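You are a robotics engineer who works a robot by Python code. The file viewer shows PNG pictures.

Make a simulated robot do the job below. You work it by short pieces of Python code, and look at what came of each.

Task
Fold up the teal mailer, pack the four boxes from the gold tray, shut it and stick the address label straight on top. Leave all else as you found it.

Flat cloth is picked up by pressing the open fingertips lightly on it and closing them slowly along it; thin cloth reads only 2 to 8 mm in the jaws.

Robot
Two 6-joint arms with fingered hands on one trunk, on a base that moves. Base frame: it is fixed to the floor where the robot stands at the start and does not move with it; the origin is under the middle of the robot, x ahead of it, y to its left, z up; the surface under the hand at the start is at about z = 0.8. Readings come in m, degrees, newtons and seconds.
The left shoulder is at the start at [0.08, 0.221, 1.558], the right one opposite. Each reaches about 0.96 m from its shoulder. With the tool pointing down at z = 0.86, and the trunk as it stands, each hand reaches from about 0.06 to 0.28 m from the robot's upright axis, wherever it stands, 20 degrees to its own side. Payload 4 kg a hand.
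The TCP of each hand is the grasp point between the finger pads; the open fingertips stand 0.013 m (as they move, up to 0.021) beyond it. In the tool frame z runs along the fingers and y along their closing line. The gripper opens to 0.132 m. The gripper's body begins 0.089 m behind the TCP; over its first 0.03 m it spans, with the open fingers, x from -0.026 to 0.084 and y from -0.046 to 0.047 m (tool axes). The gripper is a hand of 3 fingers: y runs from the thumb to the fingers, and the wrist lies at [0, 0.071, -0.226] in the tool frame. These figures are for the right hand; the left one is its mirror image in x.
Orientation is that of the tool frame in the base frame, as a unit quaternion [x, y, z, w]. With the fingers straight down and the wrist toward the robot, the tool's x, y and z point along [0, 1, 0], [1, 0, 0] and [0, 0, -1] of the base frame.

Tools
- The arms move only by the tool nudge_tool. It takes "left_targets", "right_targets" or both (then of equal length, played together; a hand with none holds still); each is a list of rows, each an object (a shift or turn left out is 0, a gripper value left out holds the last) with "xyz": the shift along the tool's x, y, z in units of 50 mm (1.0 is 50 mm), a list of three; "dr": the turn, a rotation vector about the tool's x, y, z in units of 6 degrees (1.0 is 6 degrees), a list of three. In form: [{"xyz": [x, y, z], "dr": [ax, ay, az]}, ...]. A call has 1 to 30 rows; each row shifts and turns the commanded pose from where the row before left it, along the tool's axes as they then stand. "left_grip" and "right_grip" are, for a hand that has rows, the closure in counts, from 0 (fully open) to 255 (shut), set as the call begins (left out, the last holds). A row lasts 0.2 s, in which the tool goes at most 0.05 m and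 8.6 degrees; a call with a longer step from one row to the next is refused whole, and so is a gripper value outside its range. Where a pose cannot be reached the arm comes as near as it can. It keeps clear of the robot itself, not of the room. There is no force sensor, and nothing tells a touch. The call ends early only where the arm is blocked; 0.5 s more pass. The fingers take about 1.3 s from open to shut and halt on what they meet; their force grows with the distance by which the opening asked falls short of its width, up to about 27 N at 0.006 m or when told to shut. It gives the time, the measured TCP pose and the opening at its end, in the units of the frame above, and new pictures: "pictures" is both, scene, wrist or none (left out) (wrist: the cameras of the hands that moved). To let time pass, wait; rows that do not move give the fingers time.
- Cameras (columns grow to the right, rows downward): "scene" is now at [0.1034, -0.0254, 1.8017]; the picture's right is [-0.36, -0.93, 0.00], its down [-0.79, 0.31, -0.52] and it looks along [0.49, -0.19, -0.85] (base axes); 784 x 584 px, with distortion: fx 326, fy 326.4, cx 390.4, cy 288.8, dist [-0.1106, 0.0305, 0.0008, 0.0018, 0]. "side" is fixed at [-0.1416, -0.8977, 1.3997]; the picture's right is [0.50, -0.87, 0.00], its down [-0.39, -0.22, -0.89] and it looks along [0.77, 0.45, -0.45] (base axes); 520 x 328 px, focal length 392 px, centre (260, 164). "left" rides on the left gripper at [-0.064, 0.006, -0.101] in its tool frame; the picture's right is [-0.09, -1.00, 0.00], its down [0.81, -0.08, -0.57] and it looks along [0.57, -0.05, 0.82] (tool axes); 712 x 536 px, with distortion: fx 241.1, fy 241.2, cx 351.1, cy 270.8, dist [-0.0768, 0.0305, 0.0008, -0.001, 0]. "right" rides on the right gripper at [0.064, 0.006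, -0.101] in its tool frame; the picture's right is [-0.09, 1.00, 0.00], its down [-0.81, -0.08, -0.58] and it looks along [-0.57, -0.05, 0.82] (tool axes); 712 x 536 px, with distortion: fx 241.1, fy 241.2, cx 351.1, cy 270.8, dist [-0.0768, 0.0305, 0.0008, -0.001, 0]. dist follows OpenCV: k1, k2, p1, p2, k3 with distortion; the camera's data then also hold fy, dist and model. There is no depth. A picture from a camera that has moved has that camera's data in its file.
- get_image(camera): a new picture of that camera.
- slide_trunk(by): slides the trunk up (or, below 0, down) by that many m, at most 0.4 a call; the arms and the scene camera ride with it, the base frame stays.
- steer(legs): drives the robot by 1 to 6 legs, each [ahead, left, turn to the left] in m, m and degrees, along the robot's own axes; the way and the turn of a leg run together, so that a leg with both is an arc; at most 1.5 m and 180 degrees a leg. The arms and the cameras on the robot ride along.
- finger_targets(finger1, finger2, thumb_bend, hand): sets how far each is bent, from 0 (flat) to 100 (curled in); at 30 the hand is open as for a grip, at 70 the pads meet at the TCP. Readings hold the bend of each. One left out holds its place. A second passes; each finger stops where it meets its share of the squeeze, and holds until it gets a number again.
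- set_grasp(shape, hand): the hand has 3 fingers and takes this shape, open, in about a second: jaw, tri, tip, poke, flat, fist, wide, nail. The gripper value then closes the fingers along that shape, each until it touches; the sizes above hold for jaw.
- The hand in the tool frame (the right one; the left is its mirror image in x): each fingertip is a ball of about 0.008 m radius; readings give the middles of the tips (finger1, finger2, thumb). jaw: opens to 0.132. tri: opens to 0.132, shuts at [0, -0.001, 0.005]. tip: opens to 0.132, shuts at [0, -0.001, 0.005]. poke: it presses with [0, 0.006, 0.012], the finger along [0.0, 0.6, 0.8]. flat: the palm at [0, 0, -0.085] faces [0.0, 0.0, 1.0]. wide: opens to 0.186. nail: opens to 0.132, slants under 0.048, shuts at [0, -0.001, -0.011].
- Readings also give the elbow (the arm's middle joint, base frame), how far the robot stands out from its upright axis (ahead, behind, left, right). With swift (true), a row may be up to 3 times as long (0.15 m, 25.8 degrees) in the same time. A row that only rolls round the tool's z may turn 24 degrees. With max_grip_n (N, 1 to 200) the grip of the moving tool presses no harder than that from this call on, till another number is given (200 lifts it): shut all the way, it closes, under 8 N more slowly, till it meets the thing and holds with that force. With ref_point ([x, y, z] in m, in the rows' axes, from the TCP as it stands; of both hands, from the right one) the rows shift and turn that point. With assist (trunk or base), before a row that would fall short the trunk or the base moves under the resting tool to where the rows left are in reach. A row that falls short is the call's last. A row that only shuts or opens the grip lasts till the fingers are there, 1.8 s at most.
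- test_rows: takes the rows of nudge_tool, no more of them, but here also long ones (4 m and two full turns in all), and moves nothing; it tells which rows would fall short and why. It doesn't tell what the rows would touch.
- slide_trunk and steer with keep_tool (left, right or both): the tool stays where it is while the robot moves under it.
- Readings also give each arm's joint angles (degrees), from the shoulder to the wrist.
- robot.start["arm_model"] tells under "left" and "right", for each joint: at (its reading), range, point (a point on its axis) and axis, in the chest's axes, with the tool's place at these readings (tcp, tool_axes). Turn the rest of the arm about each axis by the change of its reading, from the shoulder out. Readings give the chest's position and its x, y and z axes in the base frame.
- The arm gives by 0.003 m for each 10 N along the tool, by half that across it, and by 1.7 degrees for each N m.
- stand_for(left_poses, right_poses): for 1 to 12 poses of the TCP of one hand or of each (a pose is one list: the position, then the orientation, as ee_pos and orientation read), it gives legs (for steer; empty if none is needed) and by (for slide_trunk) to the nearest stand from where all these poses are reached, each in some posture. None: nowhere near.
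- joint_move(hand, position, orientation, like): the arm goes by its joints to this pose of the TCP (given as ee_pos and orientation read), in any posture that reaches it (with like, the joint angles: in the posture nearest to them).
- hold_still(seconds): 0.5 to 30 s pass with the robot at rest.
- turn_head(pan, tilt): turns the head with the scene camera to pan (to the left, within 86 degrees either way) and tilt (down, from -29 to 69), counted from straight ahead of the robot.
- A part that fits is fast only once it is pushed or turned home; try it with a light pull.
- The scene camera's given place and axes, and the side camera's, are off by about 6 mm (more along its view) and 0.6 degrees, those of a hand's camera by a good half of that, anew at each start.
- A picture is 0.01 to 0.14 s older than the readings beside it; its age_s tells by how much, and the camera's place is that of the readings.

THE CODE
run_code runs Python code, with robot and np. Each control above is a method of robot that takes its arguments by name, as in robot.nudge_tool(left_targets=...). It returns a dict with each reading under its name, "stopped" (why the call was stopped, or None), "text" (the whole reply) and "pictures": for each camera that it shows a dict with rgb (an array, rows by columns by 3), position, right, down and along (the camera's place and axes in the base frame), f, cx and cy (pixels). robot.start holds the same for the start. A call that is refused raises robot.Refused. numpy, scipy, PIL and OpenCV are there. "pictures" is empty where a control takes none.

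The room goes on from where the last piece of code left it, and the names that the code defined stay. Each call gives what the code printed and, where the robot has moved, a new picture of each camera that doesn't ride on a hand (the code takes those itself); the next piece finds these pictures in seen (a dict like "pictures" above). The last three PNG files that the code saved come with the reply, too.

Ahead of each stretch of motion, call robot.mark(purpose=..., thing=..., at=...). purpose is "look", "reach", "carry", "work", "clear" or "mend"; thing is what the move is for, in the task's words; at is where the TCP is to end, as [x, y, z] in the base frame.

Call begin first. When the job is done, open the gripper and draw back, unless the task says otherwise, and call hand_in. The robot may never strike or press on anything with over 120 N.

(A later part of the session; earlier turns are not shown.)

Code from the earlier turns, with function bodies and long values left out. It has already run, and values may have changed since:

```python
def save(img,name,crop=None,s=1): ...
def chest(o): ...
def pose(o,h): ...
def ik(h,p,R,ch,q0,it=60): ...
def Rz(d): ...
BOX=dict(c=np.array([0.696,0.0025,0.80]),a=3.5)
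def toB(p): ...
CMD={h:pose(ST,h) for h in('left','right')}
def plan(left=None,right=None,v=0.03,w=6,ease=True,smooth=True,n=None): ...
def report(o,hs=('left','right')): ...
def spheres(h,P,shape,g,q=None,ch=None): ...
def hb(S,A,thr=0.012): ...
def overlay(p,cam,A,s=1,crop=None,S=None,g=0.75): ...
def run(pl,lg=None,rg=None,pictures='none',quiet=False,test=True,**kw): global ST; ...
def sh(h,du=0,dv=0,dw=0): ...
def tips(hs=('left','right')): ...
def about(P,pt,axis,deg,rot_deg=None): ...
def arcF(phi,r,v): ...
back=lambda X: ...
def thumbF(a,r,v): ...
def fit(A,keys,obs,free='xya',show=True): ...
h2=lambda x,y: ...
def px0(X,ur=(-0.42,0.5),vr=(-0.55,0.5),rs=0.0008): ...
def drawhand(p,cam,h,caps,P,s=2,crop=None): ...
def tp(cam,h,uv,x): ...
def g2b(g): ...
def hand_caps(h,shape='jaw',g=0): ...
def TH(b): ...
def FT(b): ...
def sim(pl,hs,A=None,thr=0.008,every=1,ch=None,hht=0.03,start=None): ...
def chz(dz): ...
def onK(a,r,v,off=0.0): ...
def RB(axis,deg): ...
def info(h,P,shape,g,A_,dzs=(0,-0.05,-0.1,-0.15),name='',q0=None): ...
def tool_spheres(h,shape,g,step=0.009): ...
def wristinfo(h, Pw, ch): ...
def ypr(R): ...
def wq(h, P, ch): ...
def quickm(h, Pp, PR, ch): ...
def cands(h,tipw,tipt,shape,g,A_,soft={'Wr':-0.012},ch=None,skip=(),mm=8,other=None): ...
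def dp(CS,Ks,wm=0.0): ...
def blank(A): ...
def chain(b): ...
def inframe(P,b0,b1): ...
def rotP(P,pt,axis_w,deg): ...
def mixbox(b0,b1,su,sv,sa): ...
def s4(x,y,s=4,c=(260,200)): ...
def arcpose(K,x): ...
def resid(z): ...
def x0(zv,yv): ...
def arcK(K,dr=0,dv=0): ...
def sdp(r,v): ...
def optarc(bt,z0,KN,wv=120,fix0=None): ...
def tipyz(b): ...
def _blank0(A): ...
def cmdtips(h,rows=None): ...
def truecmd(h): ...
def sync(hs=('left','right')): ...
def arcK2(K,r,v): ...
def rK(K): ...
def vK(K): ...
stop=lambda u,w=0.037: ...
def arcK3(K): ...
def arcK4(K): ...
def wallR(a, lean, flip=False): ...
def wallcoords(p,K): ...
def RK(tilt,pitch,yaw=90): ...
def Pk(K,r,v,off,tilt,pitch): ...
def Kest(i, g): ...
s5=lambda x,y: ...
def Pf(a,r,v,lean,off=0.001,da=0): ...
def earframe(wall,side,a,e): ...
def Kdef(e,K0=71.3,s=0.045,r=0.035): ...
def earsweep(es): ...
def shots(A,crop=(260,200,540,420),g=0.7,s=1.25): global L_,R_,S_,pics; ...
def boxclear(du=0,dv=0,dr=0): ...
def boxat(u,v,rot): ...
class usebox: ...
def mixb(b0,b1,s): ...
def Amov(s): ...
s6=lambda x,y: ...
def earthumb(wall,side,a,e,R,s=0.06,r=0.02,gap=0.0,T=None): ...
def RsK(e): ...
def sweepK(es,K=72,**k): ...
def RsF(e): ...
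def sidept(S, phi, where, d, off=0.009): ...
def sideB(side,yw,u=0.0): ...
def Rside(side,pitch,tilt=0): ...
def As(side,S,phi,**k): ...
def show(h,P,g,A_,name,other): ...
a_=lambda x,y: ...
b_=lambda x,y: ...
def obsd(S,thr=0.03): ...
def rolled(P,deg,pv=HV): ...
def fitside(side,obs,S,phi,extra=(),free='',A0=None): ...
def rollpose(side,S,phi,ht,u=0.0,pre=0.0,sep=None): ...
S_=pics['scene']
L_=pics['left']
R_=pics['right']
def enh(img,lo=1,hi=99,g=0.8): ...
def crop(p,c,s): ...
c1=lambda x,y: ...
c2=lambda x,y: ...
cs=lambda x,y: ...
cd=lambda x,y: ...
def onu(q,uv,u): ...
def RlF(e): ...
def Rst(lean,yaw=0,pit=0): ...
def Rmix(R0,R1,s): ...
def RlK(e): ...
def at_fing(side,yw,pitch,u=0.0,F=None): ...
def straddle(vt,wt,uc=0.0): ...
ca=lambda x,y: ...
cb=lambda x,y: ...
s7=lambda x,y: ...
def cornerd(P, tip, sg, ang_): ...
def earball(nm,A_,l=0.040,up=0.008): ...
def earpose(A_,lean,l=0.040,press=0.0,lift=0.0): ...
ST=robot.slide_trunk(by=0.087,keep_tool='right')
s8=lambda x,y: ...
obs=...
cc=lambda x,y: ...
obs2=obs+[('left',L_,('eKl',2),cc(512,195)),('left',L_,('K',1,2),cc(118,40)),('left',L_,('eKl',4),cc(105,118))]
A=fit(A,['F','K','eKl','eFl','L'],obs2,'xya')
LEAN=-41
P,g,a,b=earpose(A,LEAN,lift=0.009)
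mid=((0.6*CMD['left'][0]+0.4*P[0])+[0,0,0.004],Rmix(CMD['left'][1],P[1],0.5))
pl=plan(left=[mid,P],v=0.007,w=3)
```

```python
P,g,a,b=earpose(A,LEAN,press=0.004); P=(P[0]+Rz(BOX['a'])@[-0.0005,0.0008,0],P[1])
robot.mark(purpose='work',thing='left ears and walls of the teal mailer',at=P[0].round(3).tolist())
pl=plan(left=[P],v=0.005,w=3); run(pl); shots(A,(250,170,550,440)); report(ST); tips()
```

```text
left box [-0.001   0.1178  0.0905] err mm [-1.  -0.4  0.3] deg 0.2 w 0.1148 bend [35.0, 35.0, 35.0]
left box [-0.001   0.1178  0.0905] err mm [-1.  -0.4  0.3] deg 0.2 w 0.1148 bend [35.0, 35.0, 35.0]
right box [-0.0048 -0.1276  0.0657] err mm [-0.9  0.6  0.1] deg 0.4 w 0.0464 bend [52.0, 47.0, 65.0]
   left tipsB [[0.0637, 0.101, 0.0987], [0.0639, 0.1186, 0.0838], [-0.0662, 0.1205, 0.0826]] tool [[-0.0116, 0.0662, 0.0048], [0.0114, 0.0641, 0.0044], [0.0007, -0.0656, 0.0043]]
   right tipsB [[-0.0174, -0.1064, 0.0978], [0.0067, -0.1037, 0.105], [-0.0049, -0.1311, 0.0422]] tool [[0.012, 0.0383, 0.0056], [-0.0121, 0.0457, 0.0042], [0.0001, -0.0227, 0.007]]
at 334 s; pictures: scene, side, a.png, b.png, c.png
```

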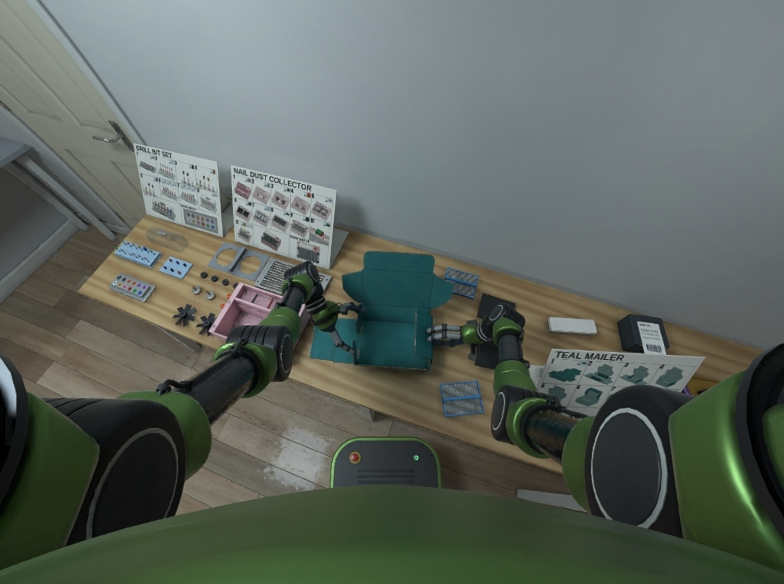

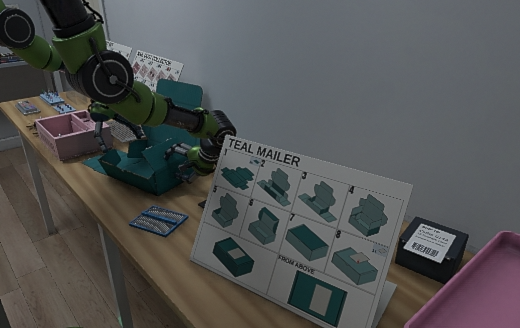

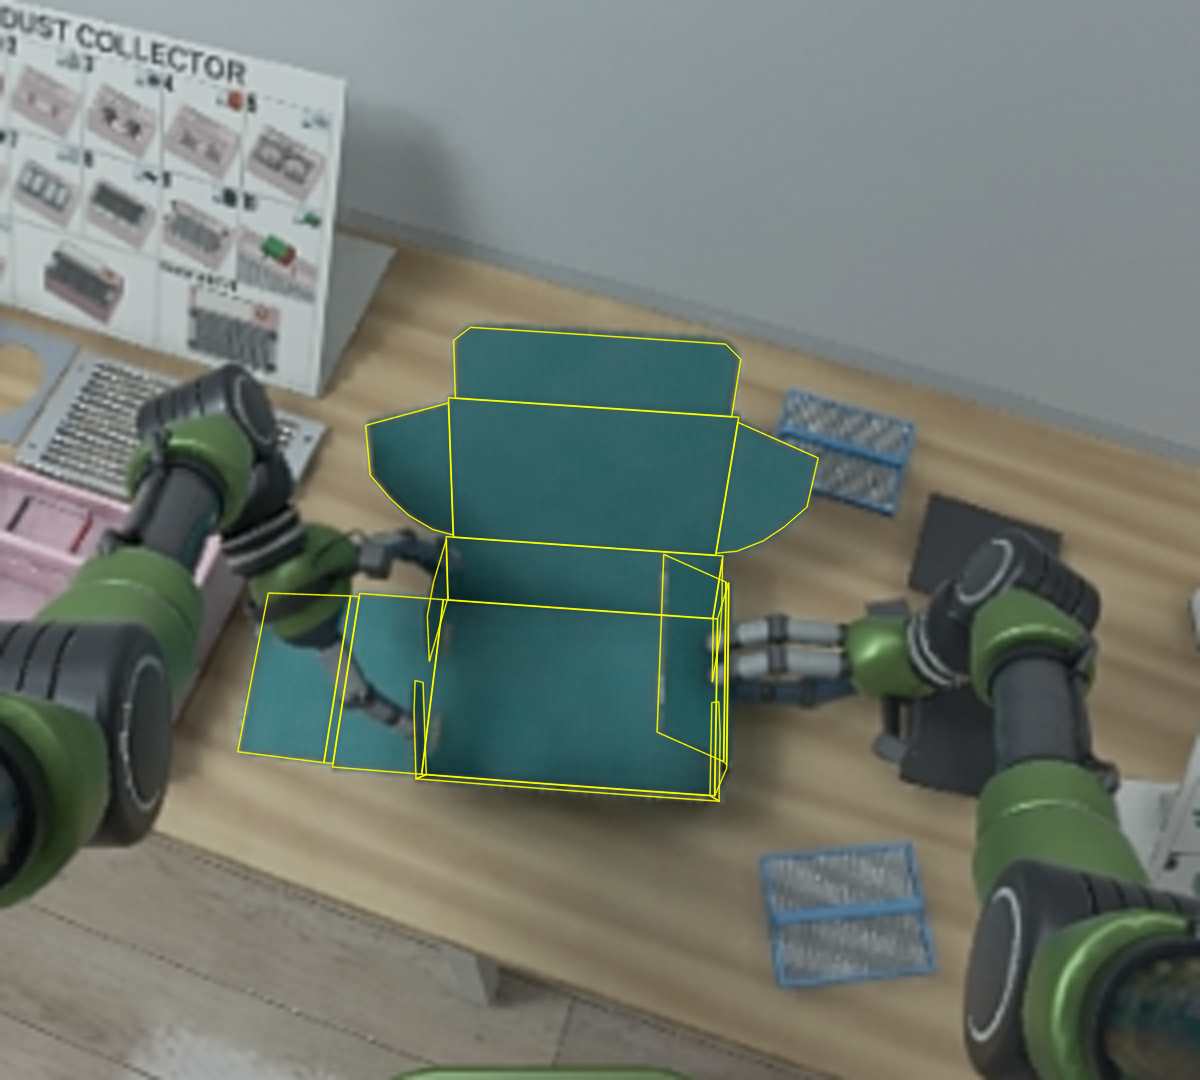

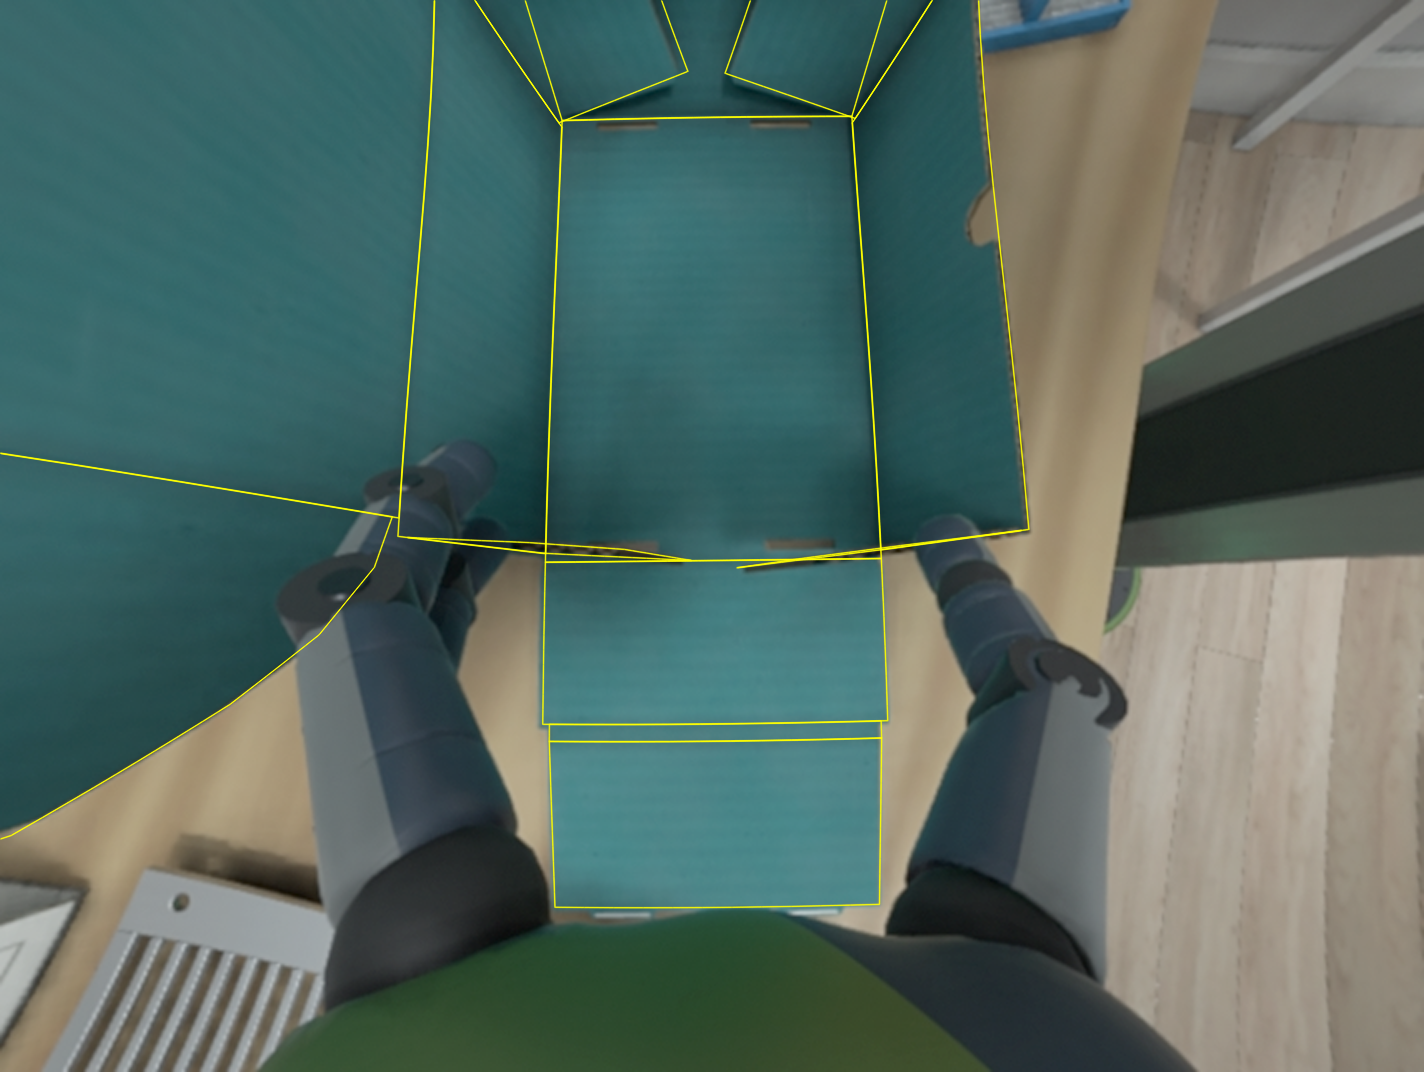

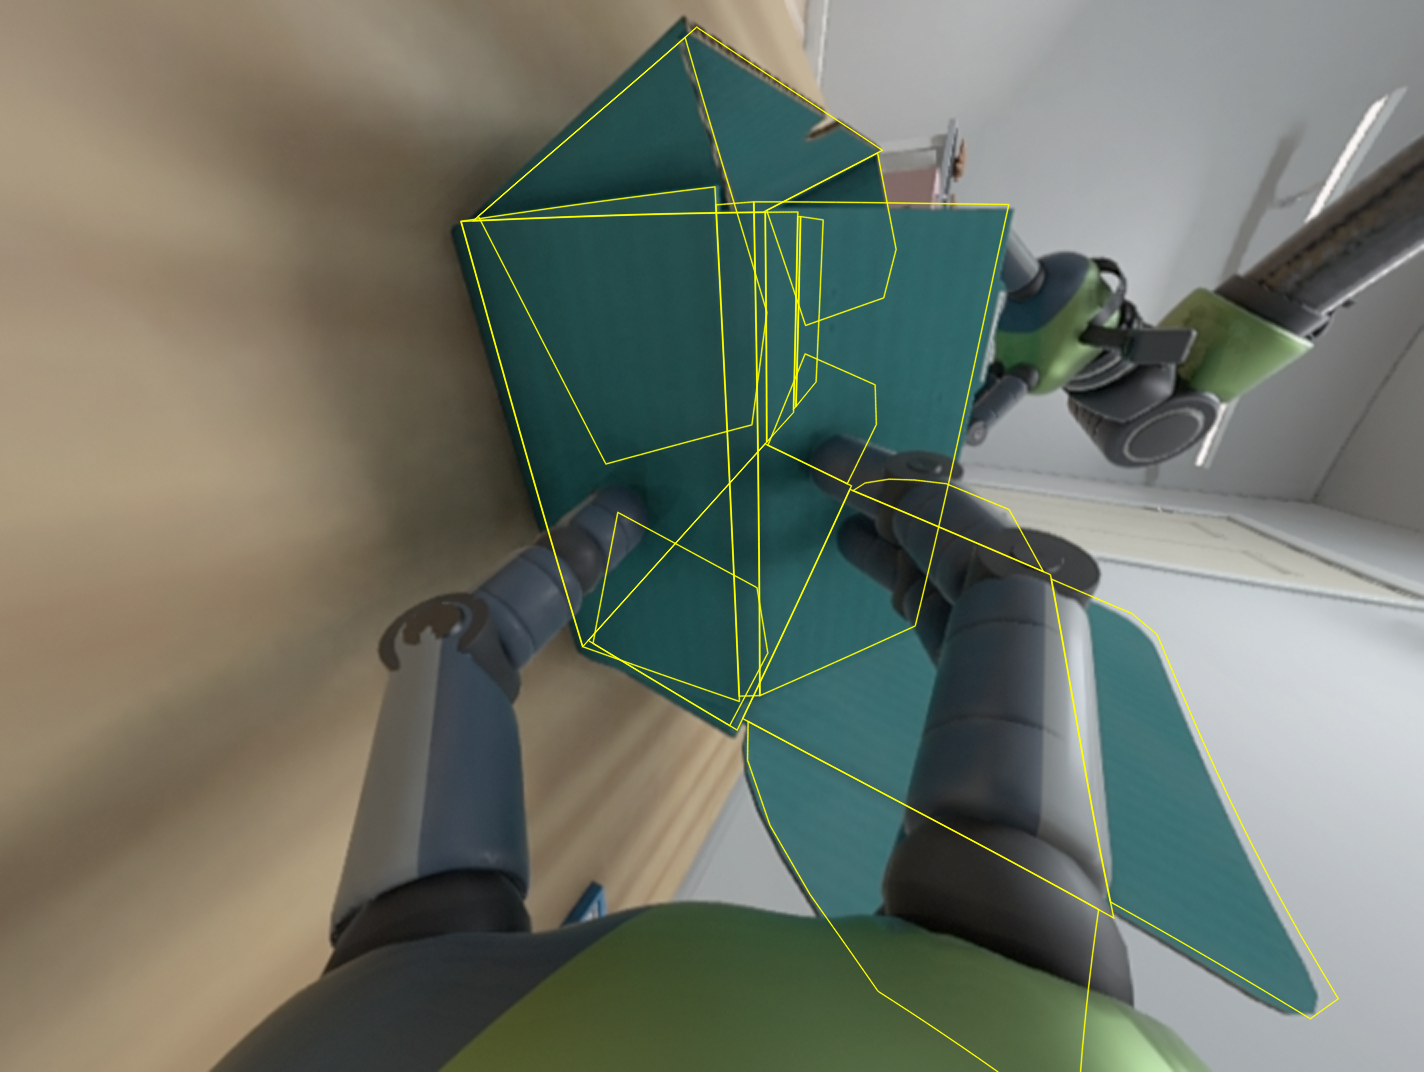

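```python
run(plan(left=[sh('left',0,0,-0.004)],v=0.004)); shots(A,(250,170,550,440)); report(ST); tips()
save(np.hstack([crop(L_,(180,200,360,330),4),crop(L_,(360,200,540,330),4)]),'a.png')
```

```text
left box [0.0006 0.1196 0.0889] err mm [0.6 1.4 2.7] deg 0.4 w 0.1159 bend [35.0, 35.0, 35.0]
left box [0.0006 0.1196 0.0889] err mm [0.6 1.4 2.7] deg 0.4 w 0.1159 bend [35.0, 35.0, 35.0]
right box [-0.0049 -0.1277  0.0657] err mm [-0.9  0.4  0.1] deg 0.4 w 0.0464 bend [52.0, 47.0, 65.0]
   left tipsB [[0.0653, 0.1026, 0.0968], [0.0676, 0.1199, 0.0799], [-0.0664, 0.1227, 0.0818]] tool [[-0.0116, 0.0662, 0.0048], [0.0127, 0.0662, 0.0062], [0.0003, -0.0673, 0.0037]]
   right tipsB [[-0.0174, -0.1065, 0.0978], [0.0066, -0.1038, 0.105], [-0.005, -0.1312, 0.0422]] tool [[0.012, 0.0383, 0.0056], [-0.0121, 0.0457, 0.0042], [0.0001, -0.0227, 0.007]]
at 335 s; pictures: scene, side, b.png, c.png, a.png
```

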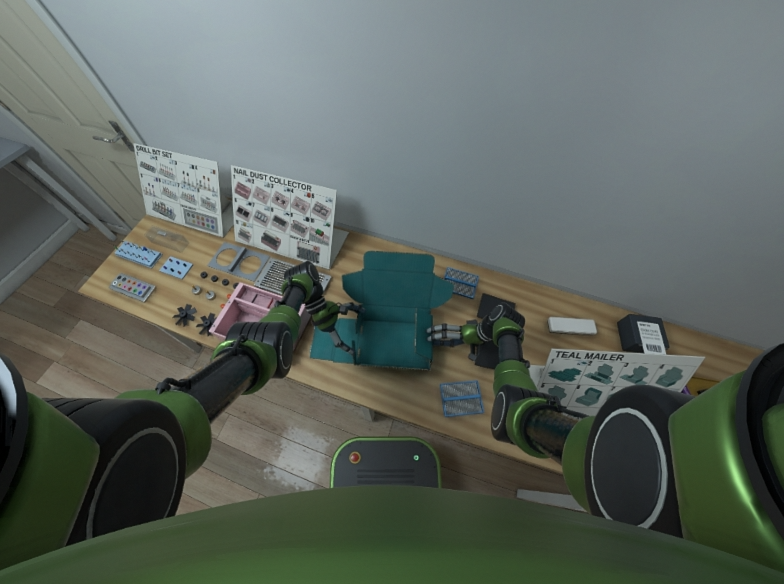

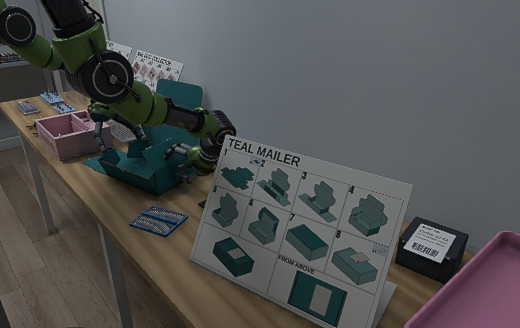

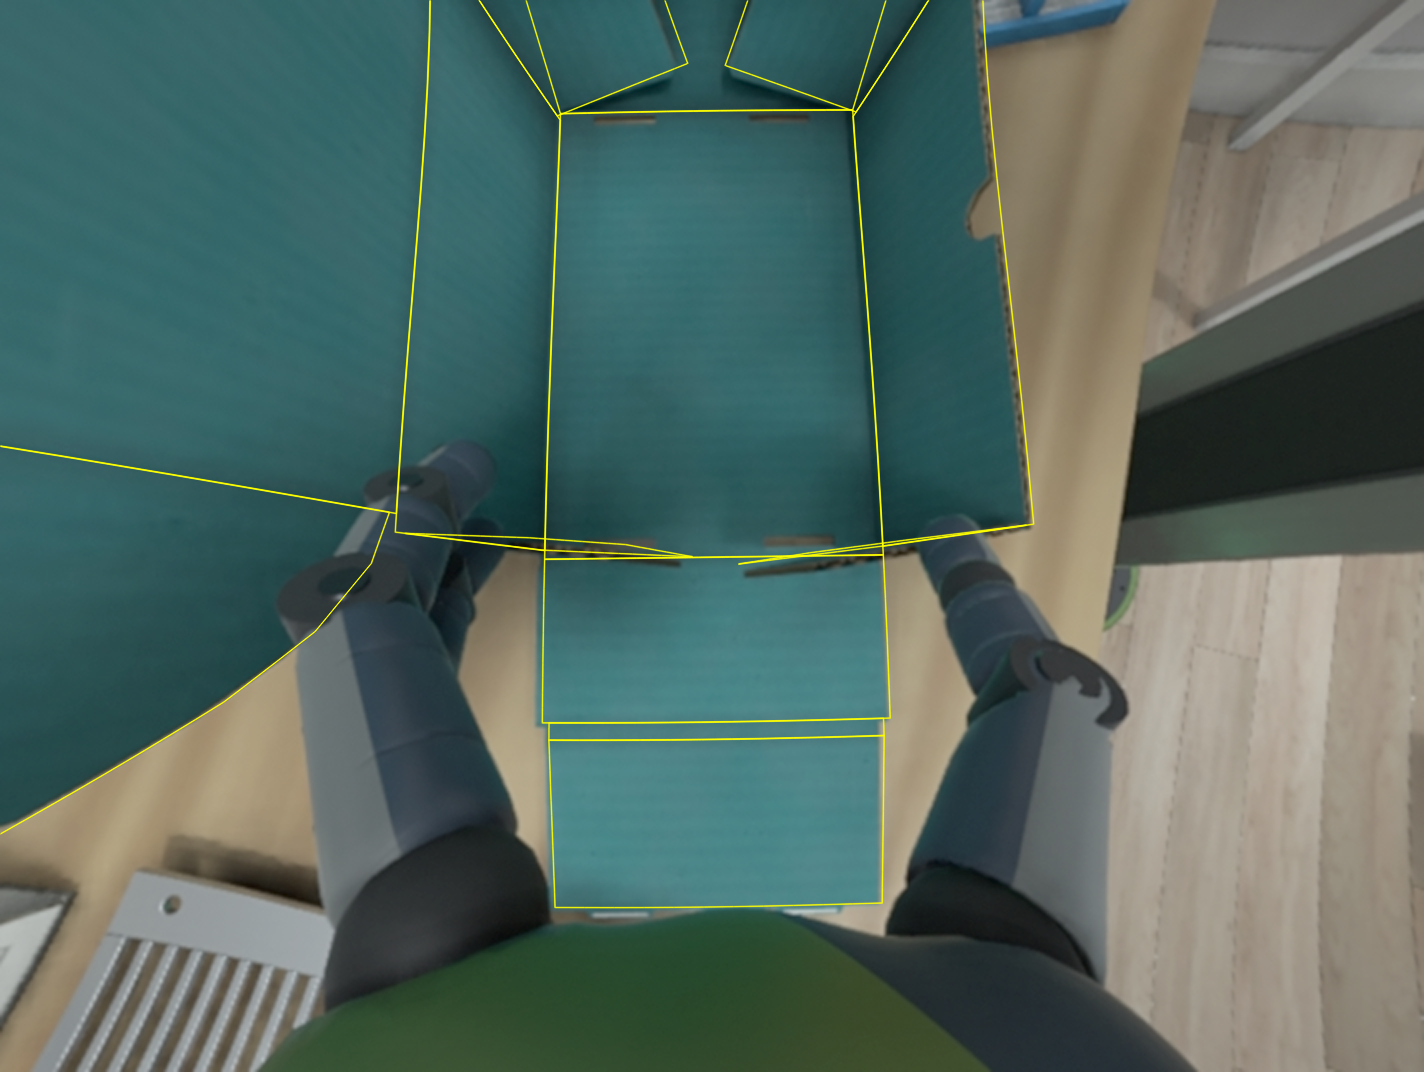

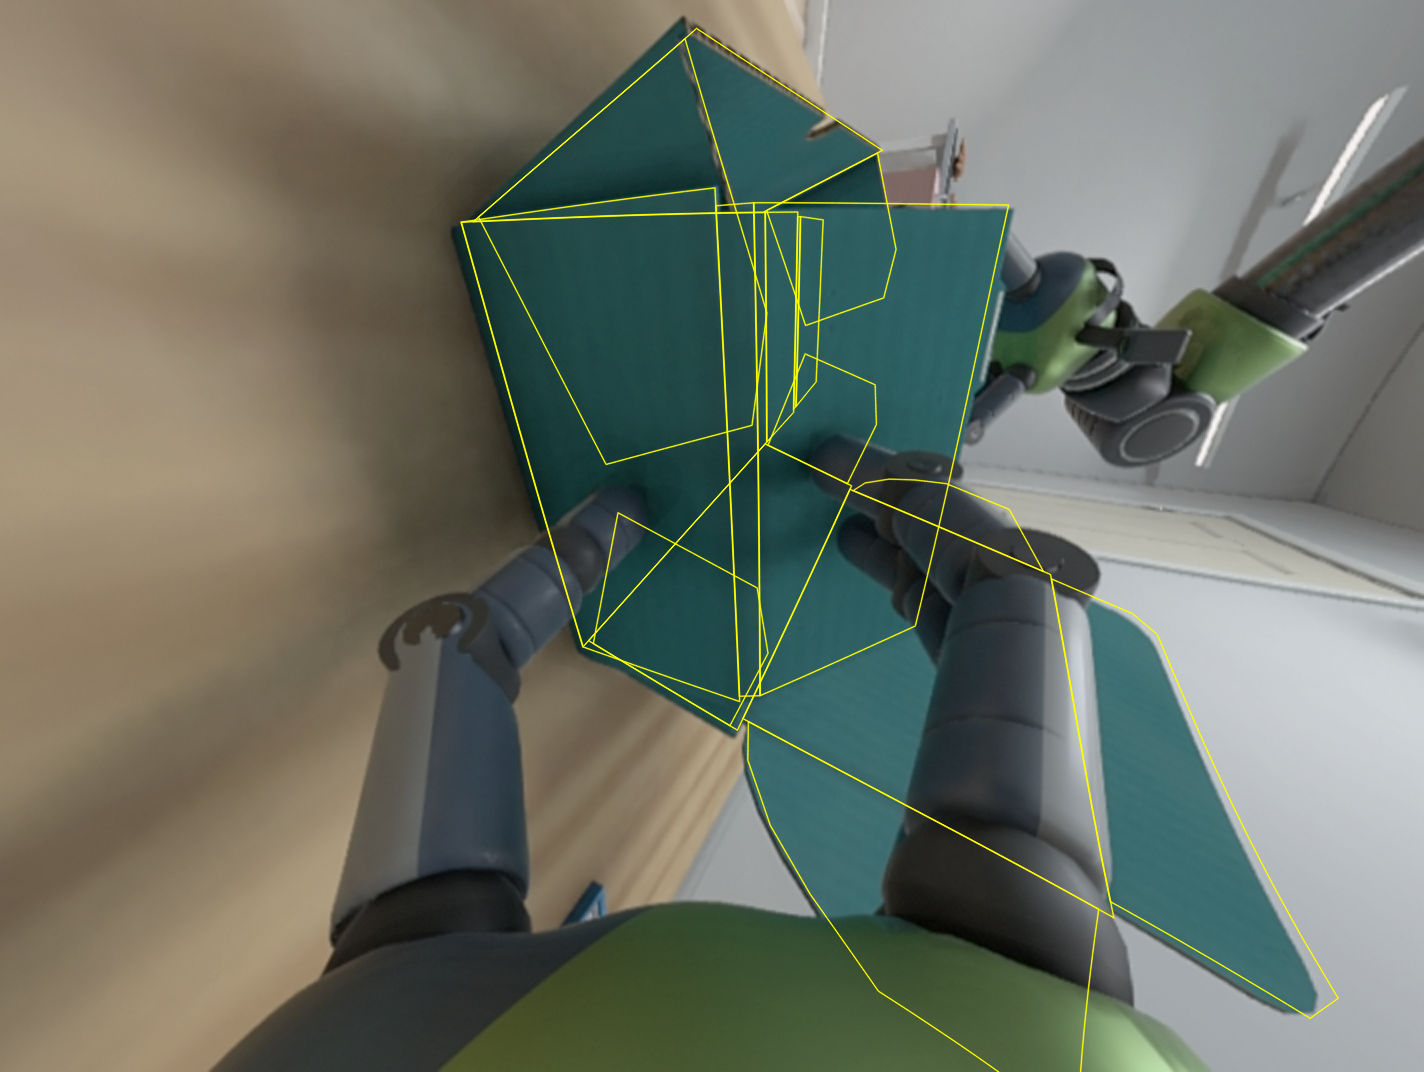

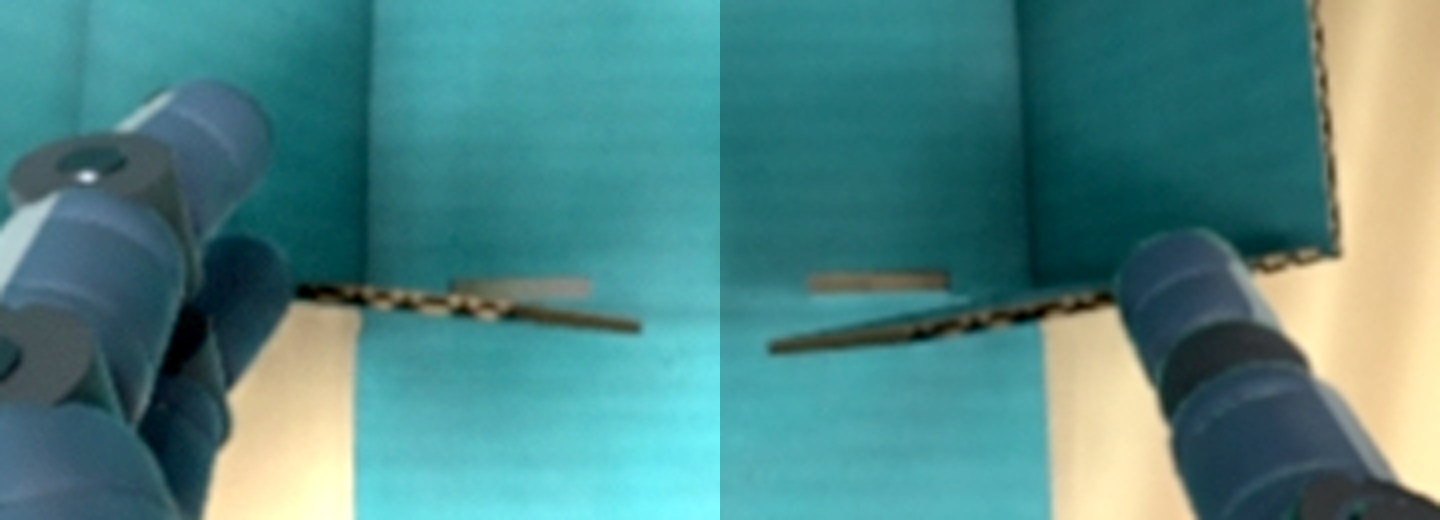

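```python
def earstep(th,press=0.0095):
    P,g,a,b=earpose(dict(A,F=th,K=th),LEAN,press=press); P=(P[0]+Rz(BOX['a'])@[0,0.0005,0],P[1])
    run(plan(left=[P],n=2),lg=round(g),quiet=True); print(th,round(g)); report(ST,('left',)); tips(('left',))
for th in(75,81): earstep(th)
shots(dict(A,F=81,K=81),(250,170,550,440))
```

```text
75 61
left box [0.001  0.1187 0.0839] err mm [1.3 0.8 0.4] deg 0.6 w 0.0702 bend [48.0, 49.0, 52.0]
   left tipsB [[0.0448, 0.1018, 0.0897], [0.044, 0.1194, 0.0745], [-0.0398, 0.1191, 0.0769]] tool [[-0.011, 0.0455, 0.0068], [0.012, 0.0418, 0.0067], [-0.0002, -0.0411, 0.0048]]
81 96
left box [0.0016 0.1187 0.0822] err mm [2.  0.8 1.1] deg 0.6 w 0.0664 bend [49.0, 51.0, 50.0]
   left tipsB [[0.0426, 0.1016, 0.0905], [0.0427, 0.1207, 0.0742], [-0.0396, 0.1201, 0.0749]] tool [[-0.0125, 0.0431, 0.0053], [0.0123, 0.0397, 0.005], [0.0001, -0.0417, 0.0042]]
at 338 s; pictures: scene, side, a.png, b.png, c.png
```

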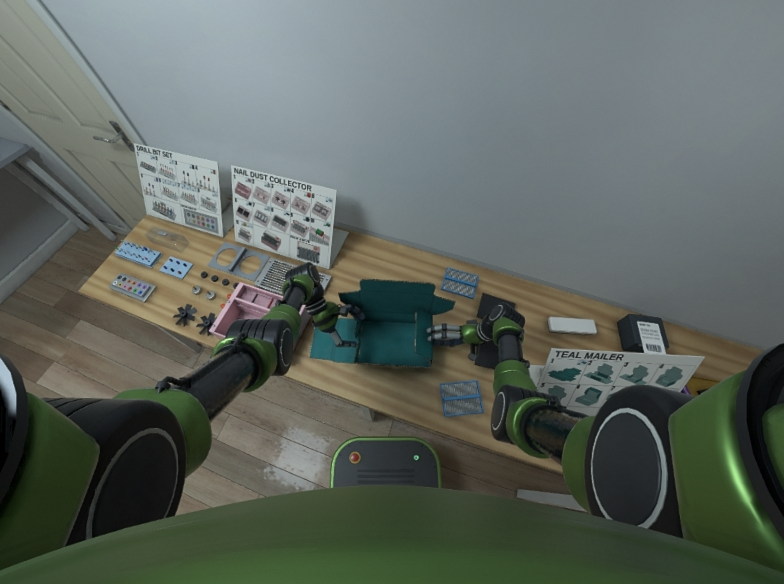

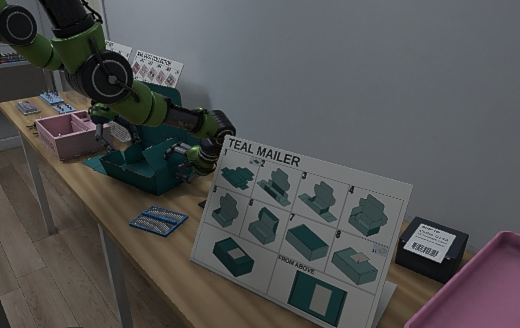

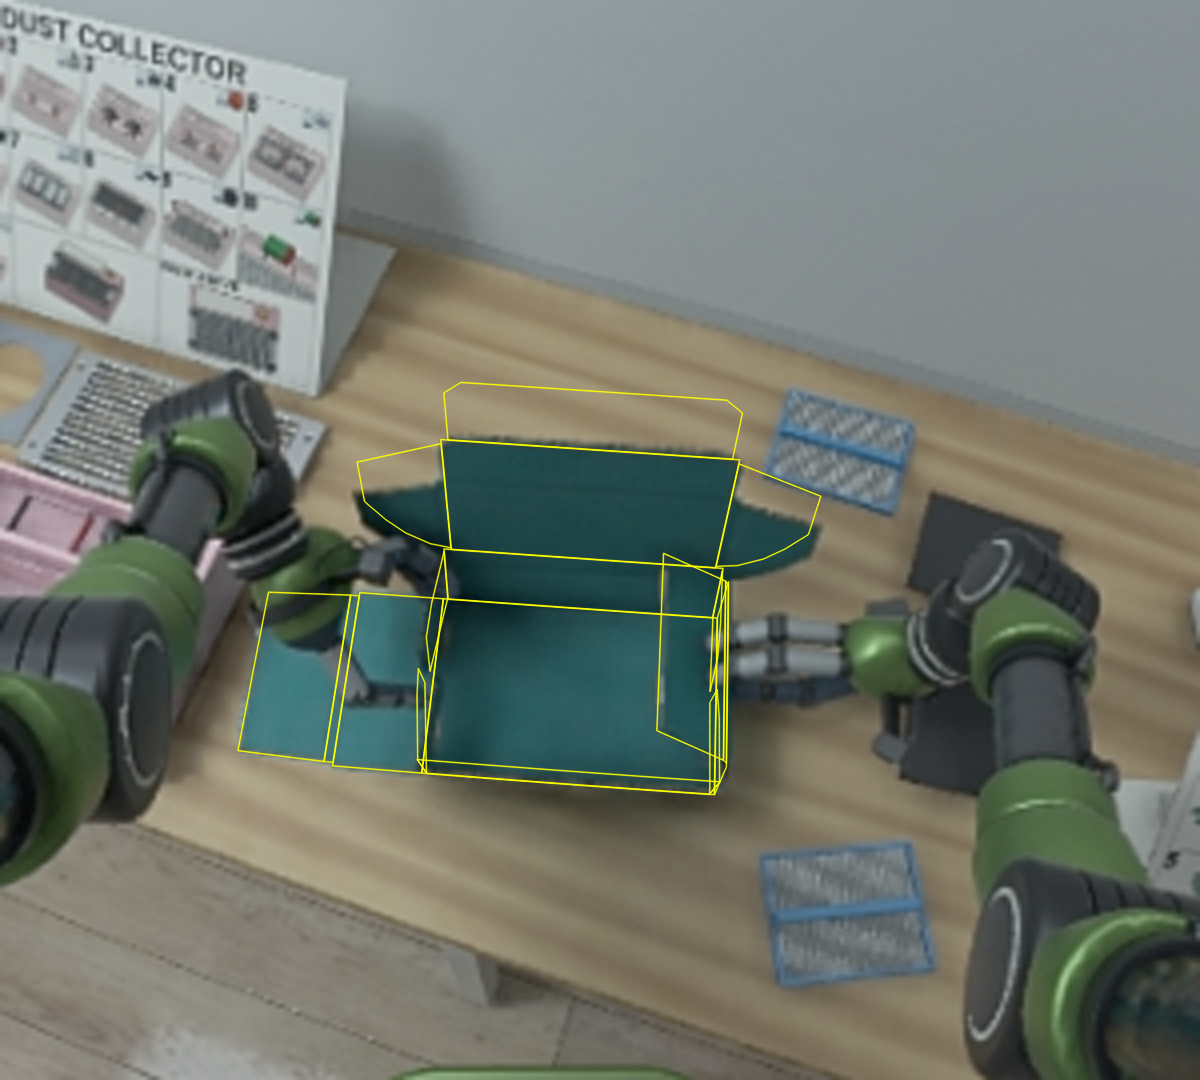

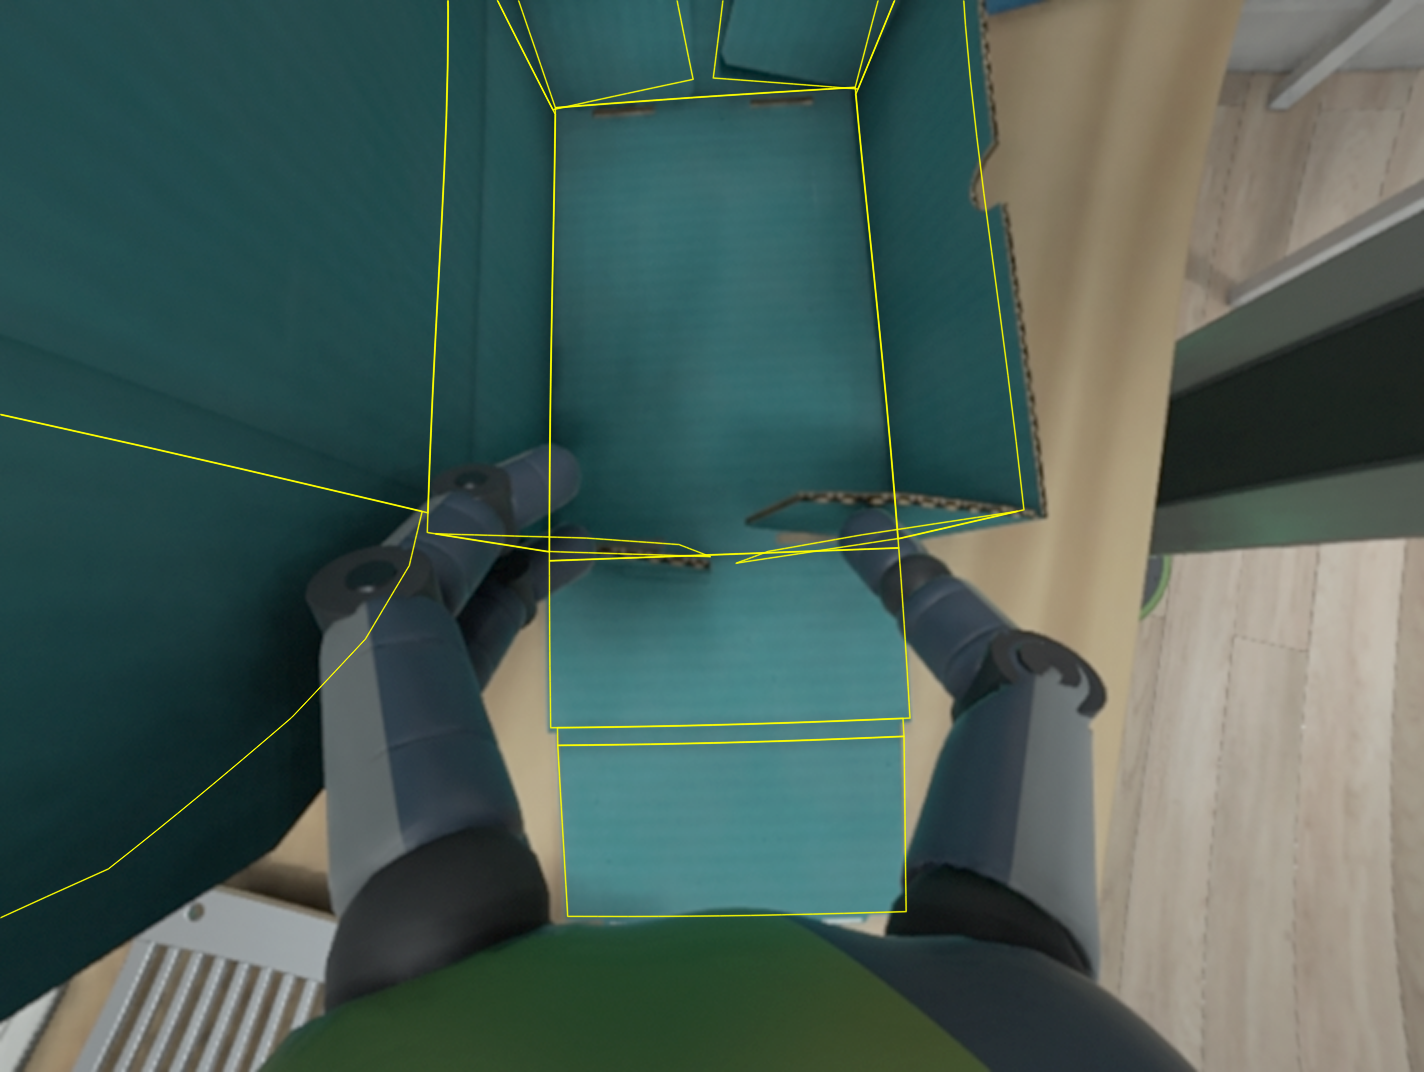

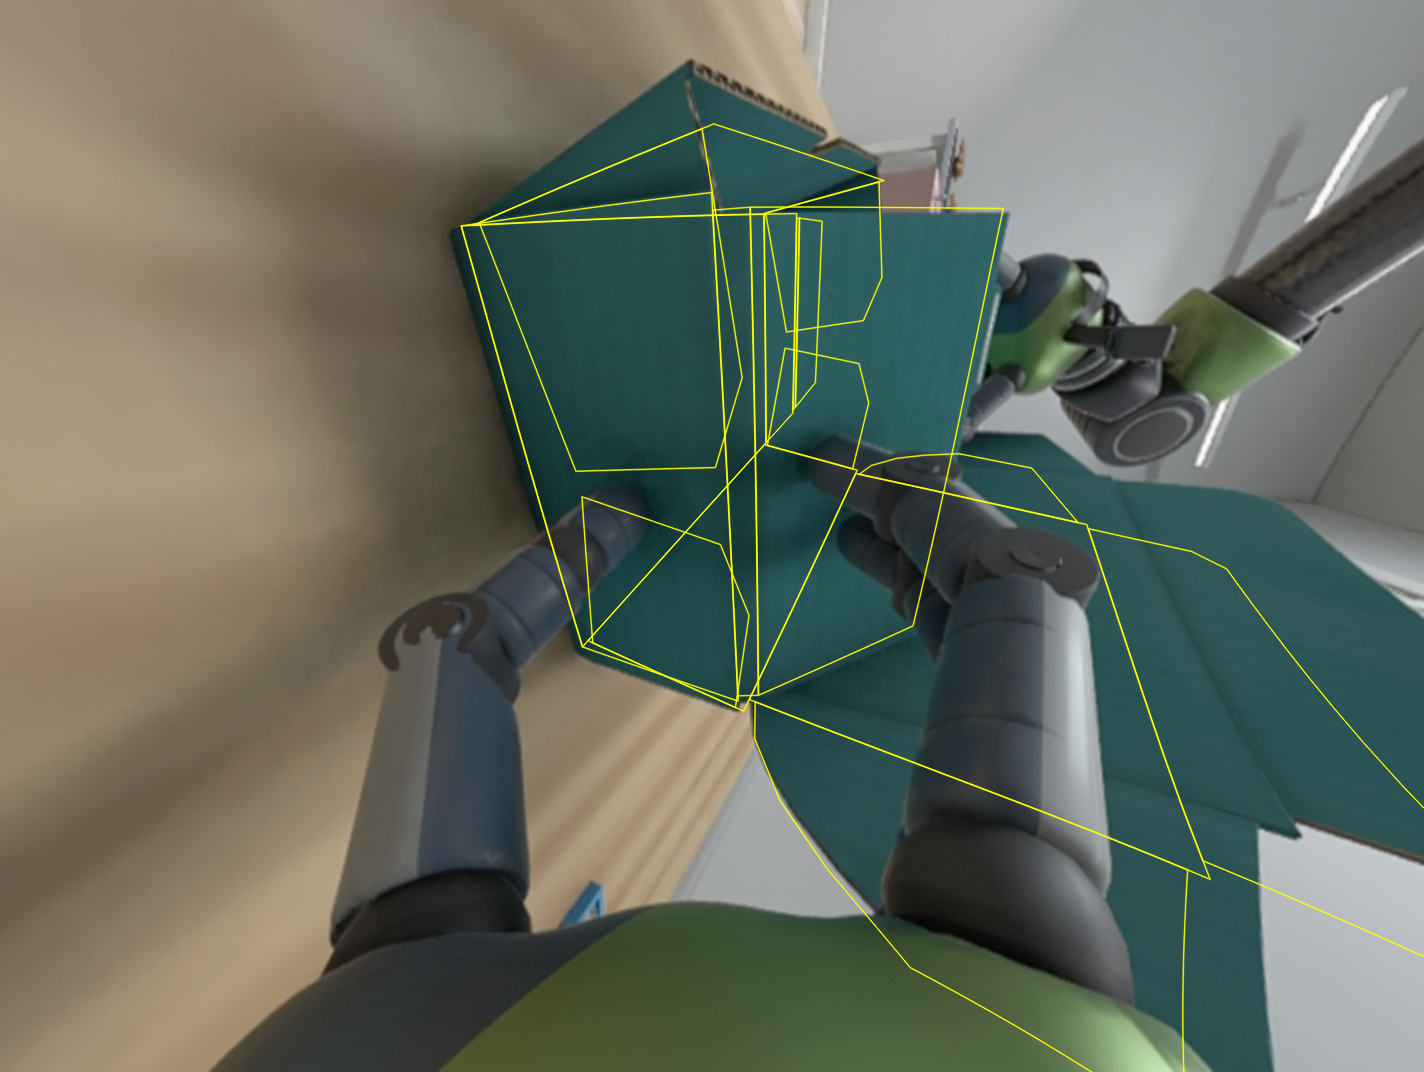

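```python
obs=[('left',L_,('Sl',1),h2(909,719)),('left',L_,('Sl',2),h2(548,732)),('left',L_,('F',1,2),h2(1040,500)),('left',L_,('F',1,2),h2(985,50)),('left',L_,('K',1,2),h2(474,400)),('left',L_,('K',1,2),h2(482,150)),
 ('left',L_,('eFl',1),h2(746,520)),('left',L_,('eFl',2),h2(800,492)),('left',L_,('eKl',1,2),h2(708,560)),('left',L_,('F',0,3),h2(872,300)),('left',L_,('K',0,3),h2(549,300)),
 ('right',R_,('Sr',0,3),h2(500,390)),('right',R_,('Sr',0,3),h2(582,645)),('right',R_,('Sr',0,1),h2(600,199)),('right',R_,('F',1),h2(692,66))]
A=fit(dict(A,K=90,F=75,eFl=100),['F','K','eFl'],obs,'xya'); report(ST); tips()
p,R=pose(ST,'left'); f2=p+R@np.array(ST['left_fingertips'][1])
def about(P,pt,rot): return (pt+rot@(P[0]-pt),rot@P[1])
for yaw,pit in((0,0),(2.5,1.5),(3,2)):
    P=about((p,R),f2,RB((0,0,1),yaw)@RB((0,-1,0),pit)); print(yaw,pit)
    for b in(5,10,15,20,25,30,35,40,45):
        t=np.array(chain(b)[-1]); x=toB(P[0]+P[1]@np.array([0,-t[0]-0.001,t[1]-0.001])); r=np.hypot(x[0]+0.077,x[2]); th=np.degrees(np.arctan2(x[0]+0.077,x[2])+np.arcsin(min(1,0.0735/r)))
        print('  ',b,x.round(4),'cam angle %.0f'%th)
```

```text
{'F': 73.1, 'K': 92.6, 'eFl': 95.1} box [-0.045 -0.022  0.   ] -7.65 res [-0.3 -1.5  0.6 -2.7  2.7  1.2 -0.1  0.5 -3.4  0.1 -0.6 -0.1 -1.6  0.9
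  0.3  2.3 -0.4 -4.5  2.8 -0.4]
left box [0.001  0.1192 0.0822] err mm [2.  0.8 1.1] deg 0.6 w 0.0664 bend [49.0, 51.0, 50.0]
right box [-0.0064 -0.1278  0.0657] err mm [-1.2 -0.2  0.1] deg 0.4 w 0.0459 bend [52.0, 47.0, 65.0]
   left tipsB [[0.042, 0.102, 0.0905], [0.0421, 0.1211, 0.0742], [-0.0402, 0.1207, 0.0749]] tool [[-0.0125, 0.0431, 0.0053], [0.0123, 0.0397, 0.005], [0.0001, -0.0417, 0.0042]]
   right tipsB [[-0.0184, -0.108, 0.0967], [0.0052, -0.1039, 0.105], [-0.0065, -0.1313, 0.0422]] tool [[0.0116, 0.0367, 0.0048], [-0.0121, 0.0457, 0.0042], [0.0001, -0.0227, 0.007]]
0 0
   5 [-0.0969  0.1361  0.0805] cam angle 49
   10 [-0.0924  0.1335  0.0785] cam angle 56
   15 [-0.0878  0.131   0.0766] cam angle 64
   20 [-0.083   0.1287  0.075 ] cam angle 73
   25 [-0.0781  0.1266  0.0736] cam angle 87
   30 [-0.0732  0.1242  0.0719] cam angle 93
   35 [-0.0651  0.1233  0.0727] cam angle 96
   40 [-0.0569  0.1225  0.0735] cam angle 90
   45 [-0.0487  0.1217  0.0743] cam angle 88
2.5 1.5
   5 [-0.0976  0.1301  0.0769] cam angle 53
   10 [-0.0929  0.1276  0.0749] cam angle 62
   15 [-0.0881  0.1254  0.0732] cam angle 74
   20 [-0.0832  0.1233  0.0717] cam angle 85
   25 [-0.0781  0.1213  0.0704] cam angle 89
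   30 [-0.0732  0.1191  0.0689] cam angle 93
   35 [-0.065   0.1187  0.0699] cam angle 100
   40 [-0.0568  0.1182  0.0709] cam angle 102
   45 [-0.0486  0.1177  0.0719] cam angle 94
3 2
   5 [-0.0977  0.1288  0.0756] cam angle 54
   10 [-0.093   0.1265  0.0738] cam angle 65
   15 [-0.0881  0.1242  0.0721] cam angle 81
   20 [-0.0832  0.1222  0.0706] cam angle 85
   25 [-0.0781  0.1203  0.0694] cam angle 89
   30 [-0.0731  0.1181  0.0678] cam angle 93
   35 [-0.0649  0.1177  0.0689] cam angle 100
   40 [-0.0567  0.1173  0.07  ] cam angle 106
   45 [-0.0486  0.1169  0.0711] cam angle 96
at 338 s; pictures: none, as the robot has not moved
```

```python
TF2=np.array([0.0123,0.0397,0.005]); C0=CMD['left']; f2c=C0[0]+C0[1]@TF2
def piv(yaw,pit,dw=0.0):
    P=about(C0,f2c,RB((0,0,1),yaw)@RB((0,-1,0),pit)); return (P[0]+[0,0,dw],P[1])
tth=lambda y:np.array([0,-y,0.004])
for yaw,pit in((0,0),(1,-7.5),(1.5,-7.5),(1.5,-3),(1.5,0),(1.5,3)):
    P=piv(yaw,pit,-0.001); q,e=ik('left',*P,chest(ST),np.array(ST['left_joint angles']),300)
    print(yaw,pit,[toB(P[0]+P[1]@tth(y)).round(4).tolist() for y in(0.067,0.043)],q.round(0),round(float(e),4),str(hb(spheres('left',P,'jaw',(50,35),q),A,0.012)).replace("'",""))
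```

```text
0 0 [[-0.0674, 0.1227, 0.0713], [-0.0436, 0.1202, 0.0733]] [   1.   33.    0.   21.   23. -100.  -33.] 0.0001 {eFl: (4, th2), eKl: (-2, f22), Wl: (-4, f20)}
1 -7.5 [[-0.0666, 0.1208, 0.0853], [-0.0427, 0.1187, 0.0842]] [   1.   30.    0.   28.   24. -110.  -27.] 0.0159 {L: (9, f11), eFl: (6, th2), eKl: (-2, f22), Wl: (-9, f20)}
1.5 -7.5 [[-0.0666, 0.1199, 0.0853], [-0.0427, 0.118, 0.0842]] [   1.   31.    0.   28.   24. -110.  -27.] 0.0154 {L: (9, f11), eFl: (6, th2), eKl: (-2, f22), Wl: (-9, f10)}
1.5 -3 [[-0.0673, 0.1198, 0.0769], [-0.0434, 0.118, 0.0777]] [  1.  39.   0.  10.  24. -97. -33.] 0.0026 {L: (11, f11), eFl: (1, th2), eKl: (-2, f22), Wl: (-6, f20)}
1.5 0 [[-0.0675, 0.1198, 0.0713], [-0.0436, 0.118, 0.0733]] [   1.   31.    0.   25.   24. -102.  -32.] 0.0001 {eFl: (1, th2), eKl: (-2, f22), Wl: (-4, f20)}
1.5 3 [[-0.0673, 0.1198, 0.0656], [-0.0436, 0.118, 0.069]] [   1.   27.    0.   33.   24. -102.  -31.] 0.0 {eFl: (1, th2), eKl: (-2, f22), Wl: (-1, f20)}
at 338 s; pictures: none, as the robot has not moved
```

```python
def piv(yaw,pit,dl=0,dw=0.0):
    P=about(C0,f2c,RB((0,0,1),yaw)@RB((0,-1,0),pit)@RB((1,0,0),dl)); return (P[0]+[0,0,dw],P[1])
q0=np.array([1,25,0,40,22,-108,-25.])
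for dl in(0,4,8,12):
  for pit in(-5,-6,-7.5):
    P=piv(1.5,pit,dl,-0.001); q,e=ik('left',*P,chest(ST),q0,600)
    print(dl,pit,[toB(P[0]+P[1]@tth(y)).round(4).tolist() for y in(0.067,)],q.round(0),round(float(e),4),str(hb(spheres('left',P,'jaw',(50,35),q),A,0.012)).replace("'",""))
```

```text
0 -5 [[-0.0671, 0.1199, 0.0806]] [  1.  40.   0.   7.  23. -98. -33.] 0.0106 {L: (10, f11), eFl: (3, th2), eKl: (-2, f22), Wl: (-7, f20)}
0 -6 [[-0.0669, 0.1199, 0.0825]] [  1.  43.   0.   2.  23. -96. -33.] 0.0133 {L: (10, f11), eFl: (4, th2), eKl: (-2, f22), Wl: (-8, f20)}
0 -7.5 [[-0.0666, 0.1199, 0.0853]] [  1.  43.   0.   2.  23. -98. -33.] 0.0172 {L: (9, f11), eFl: (6, th2), eKl: (-2, f22), Wl: (-9, f10)}
4 -5 [[-0.0671, 0.1199, 0.0808]] [ -1.  38.   0.  12.  22. -99. -28.] 0.0017 {L: (9, f11), eFl: (3, th2), eKl: (-2, f22), Wl: (-8, f20)}
4 -6 [[-0.0669, 0.1199, 0.0827]] [ -1.  41.   0.   7.  22. -98. -29.] 0.0049 {L: (9, f11), eFl: (4, th2), eKl: (-2, f22), Wl: (-8, f20)}
4 -7.5 [[-0.0666, 0.1199, 0.0855]] [ -1.  44.   0.   2.  21. -96. -29.] 0.0103 {L: (8, f11), eFl: (6, th2), eKl: (-2, f22), Wl: (-9, f20)}
8 -5 [[-0.0671, 0.1199, 0.081]] [  -2.   34.    0.   23.   21. -104.  -23.] 0.0001 {L: (8, f11), eFl: (3, th2), eKl: (-2, f22), Wl: (-8, f20)}
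8 -6 [[-0.0669, 0.1199, 0.0828]] [  -2.   37.    0.   16.   20. -102.  -24.] 0.0002 {L: (7, f11), eFl: (4, th2), eKl: (-2, f22), Wl: (-9, f20)}
8 -7.5 [[-0.0666, 0.1199, 0.0856]] [  -2.   37.    0.   16.   20. -103.  -23.] 0.0039 {L: (6, f11), eFl: (6, th2), eKl: (-2, f22), Wl: (-10, f20)}
12 -5 [[-0.067, 0.1199, 0.0811]] [  -4.   31.    0.   29.   19. -106.  -19.] 0.0 {L: (6, f11), eFl: (3, th2), eKl: (-2, f22), Wl: (-8, f20)}
12 -6 [[-0.0669, 0.1199, 0.083]] [  -4.   33.    0.   25.   19. -106.  -19.] 0.0001 {L: (6, f11), eFl: (4, th2), eKl: (-2, f22), Wl: (-9, f20)}
12 -7.5 [[-0.0665, 0.1199, 0.0858]] [  -4.   39.    0.   15.   19. -102.  -20.] 0.0002 {L: (5, f11), eFl: (6, th2), eKl: (-2, f22), Wl: (-10, f20)}
at 338 s; pictures: none, as the robot has not moved
```

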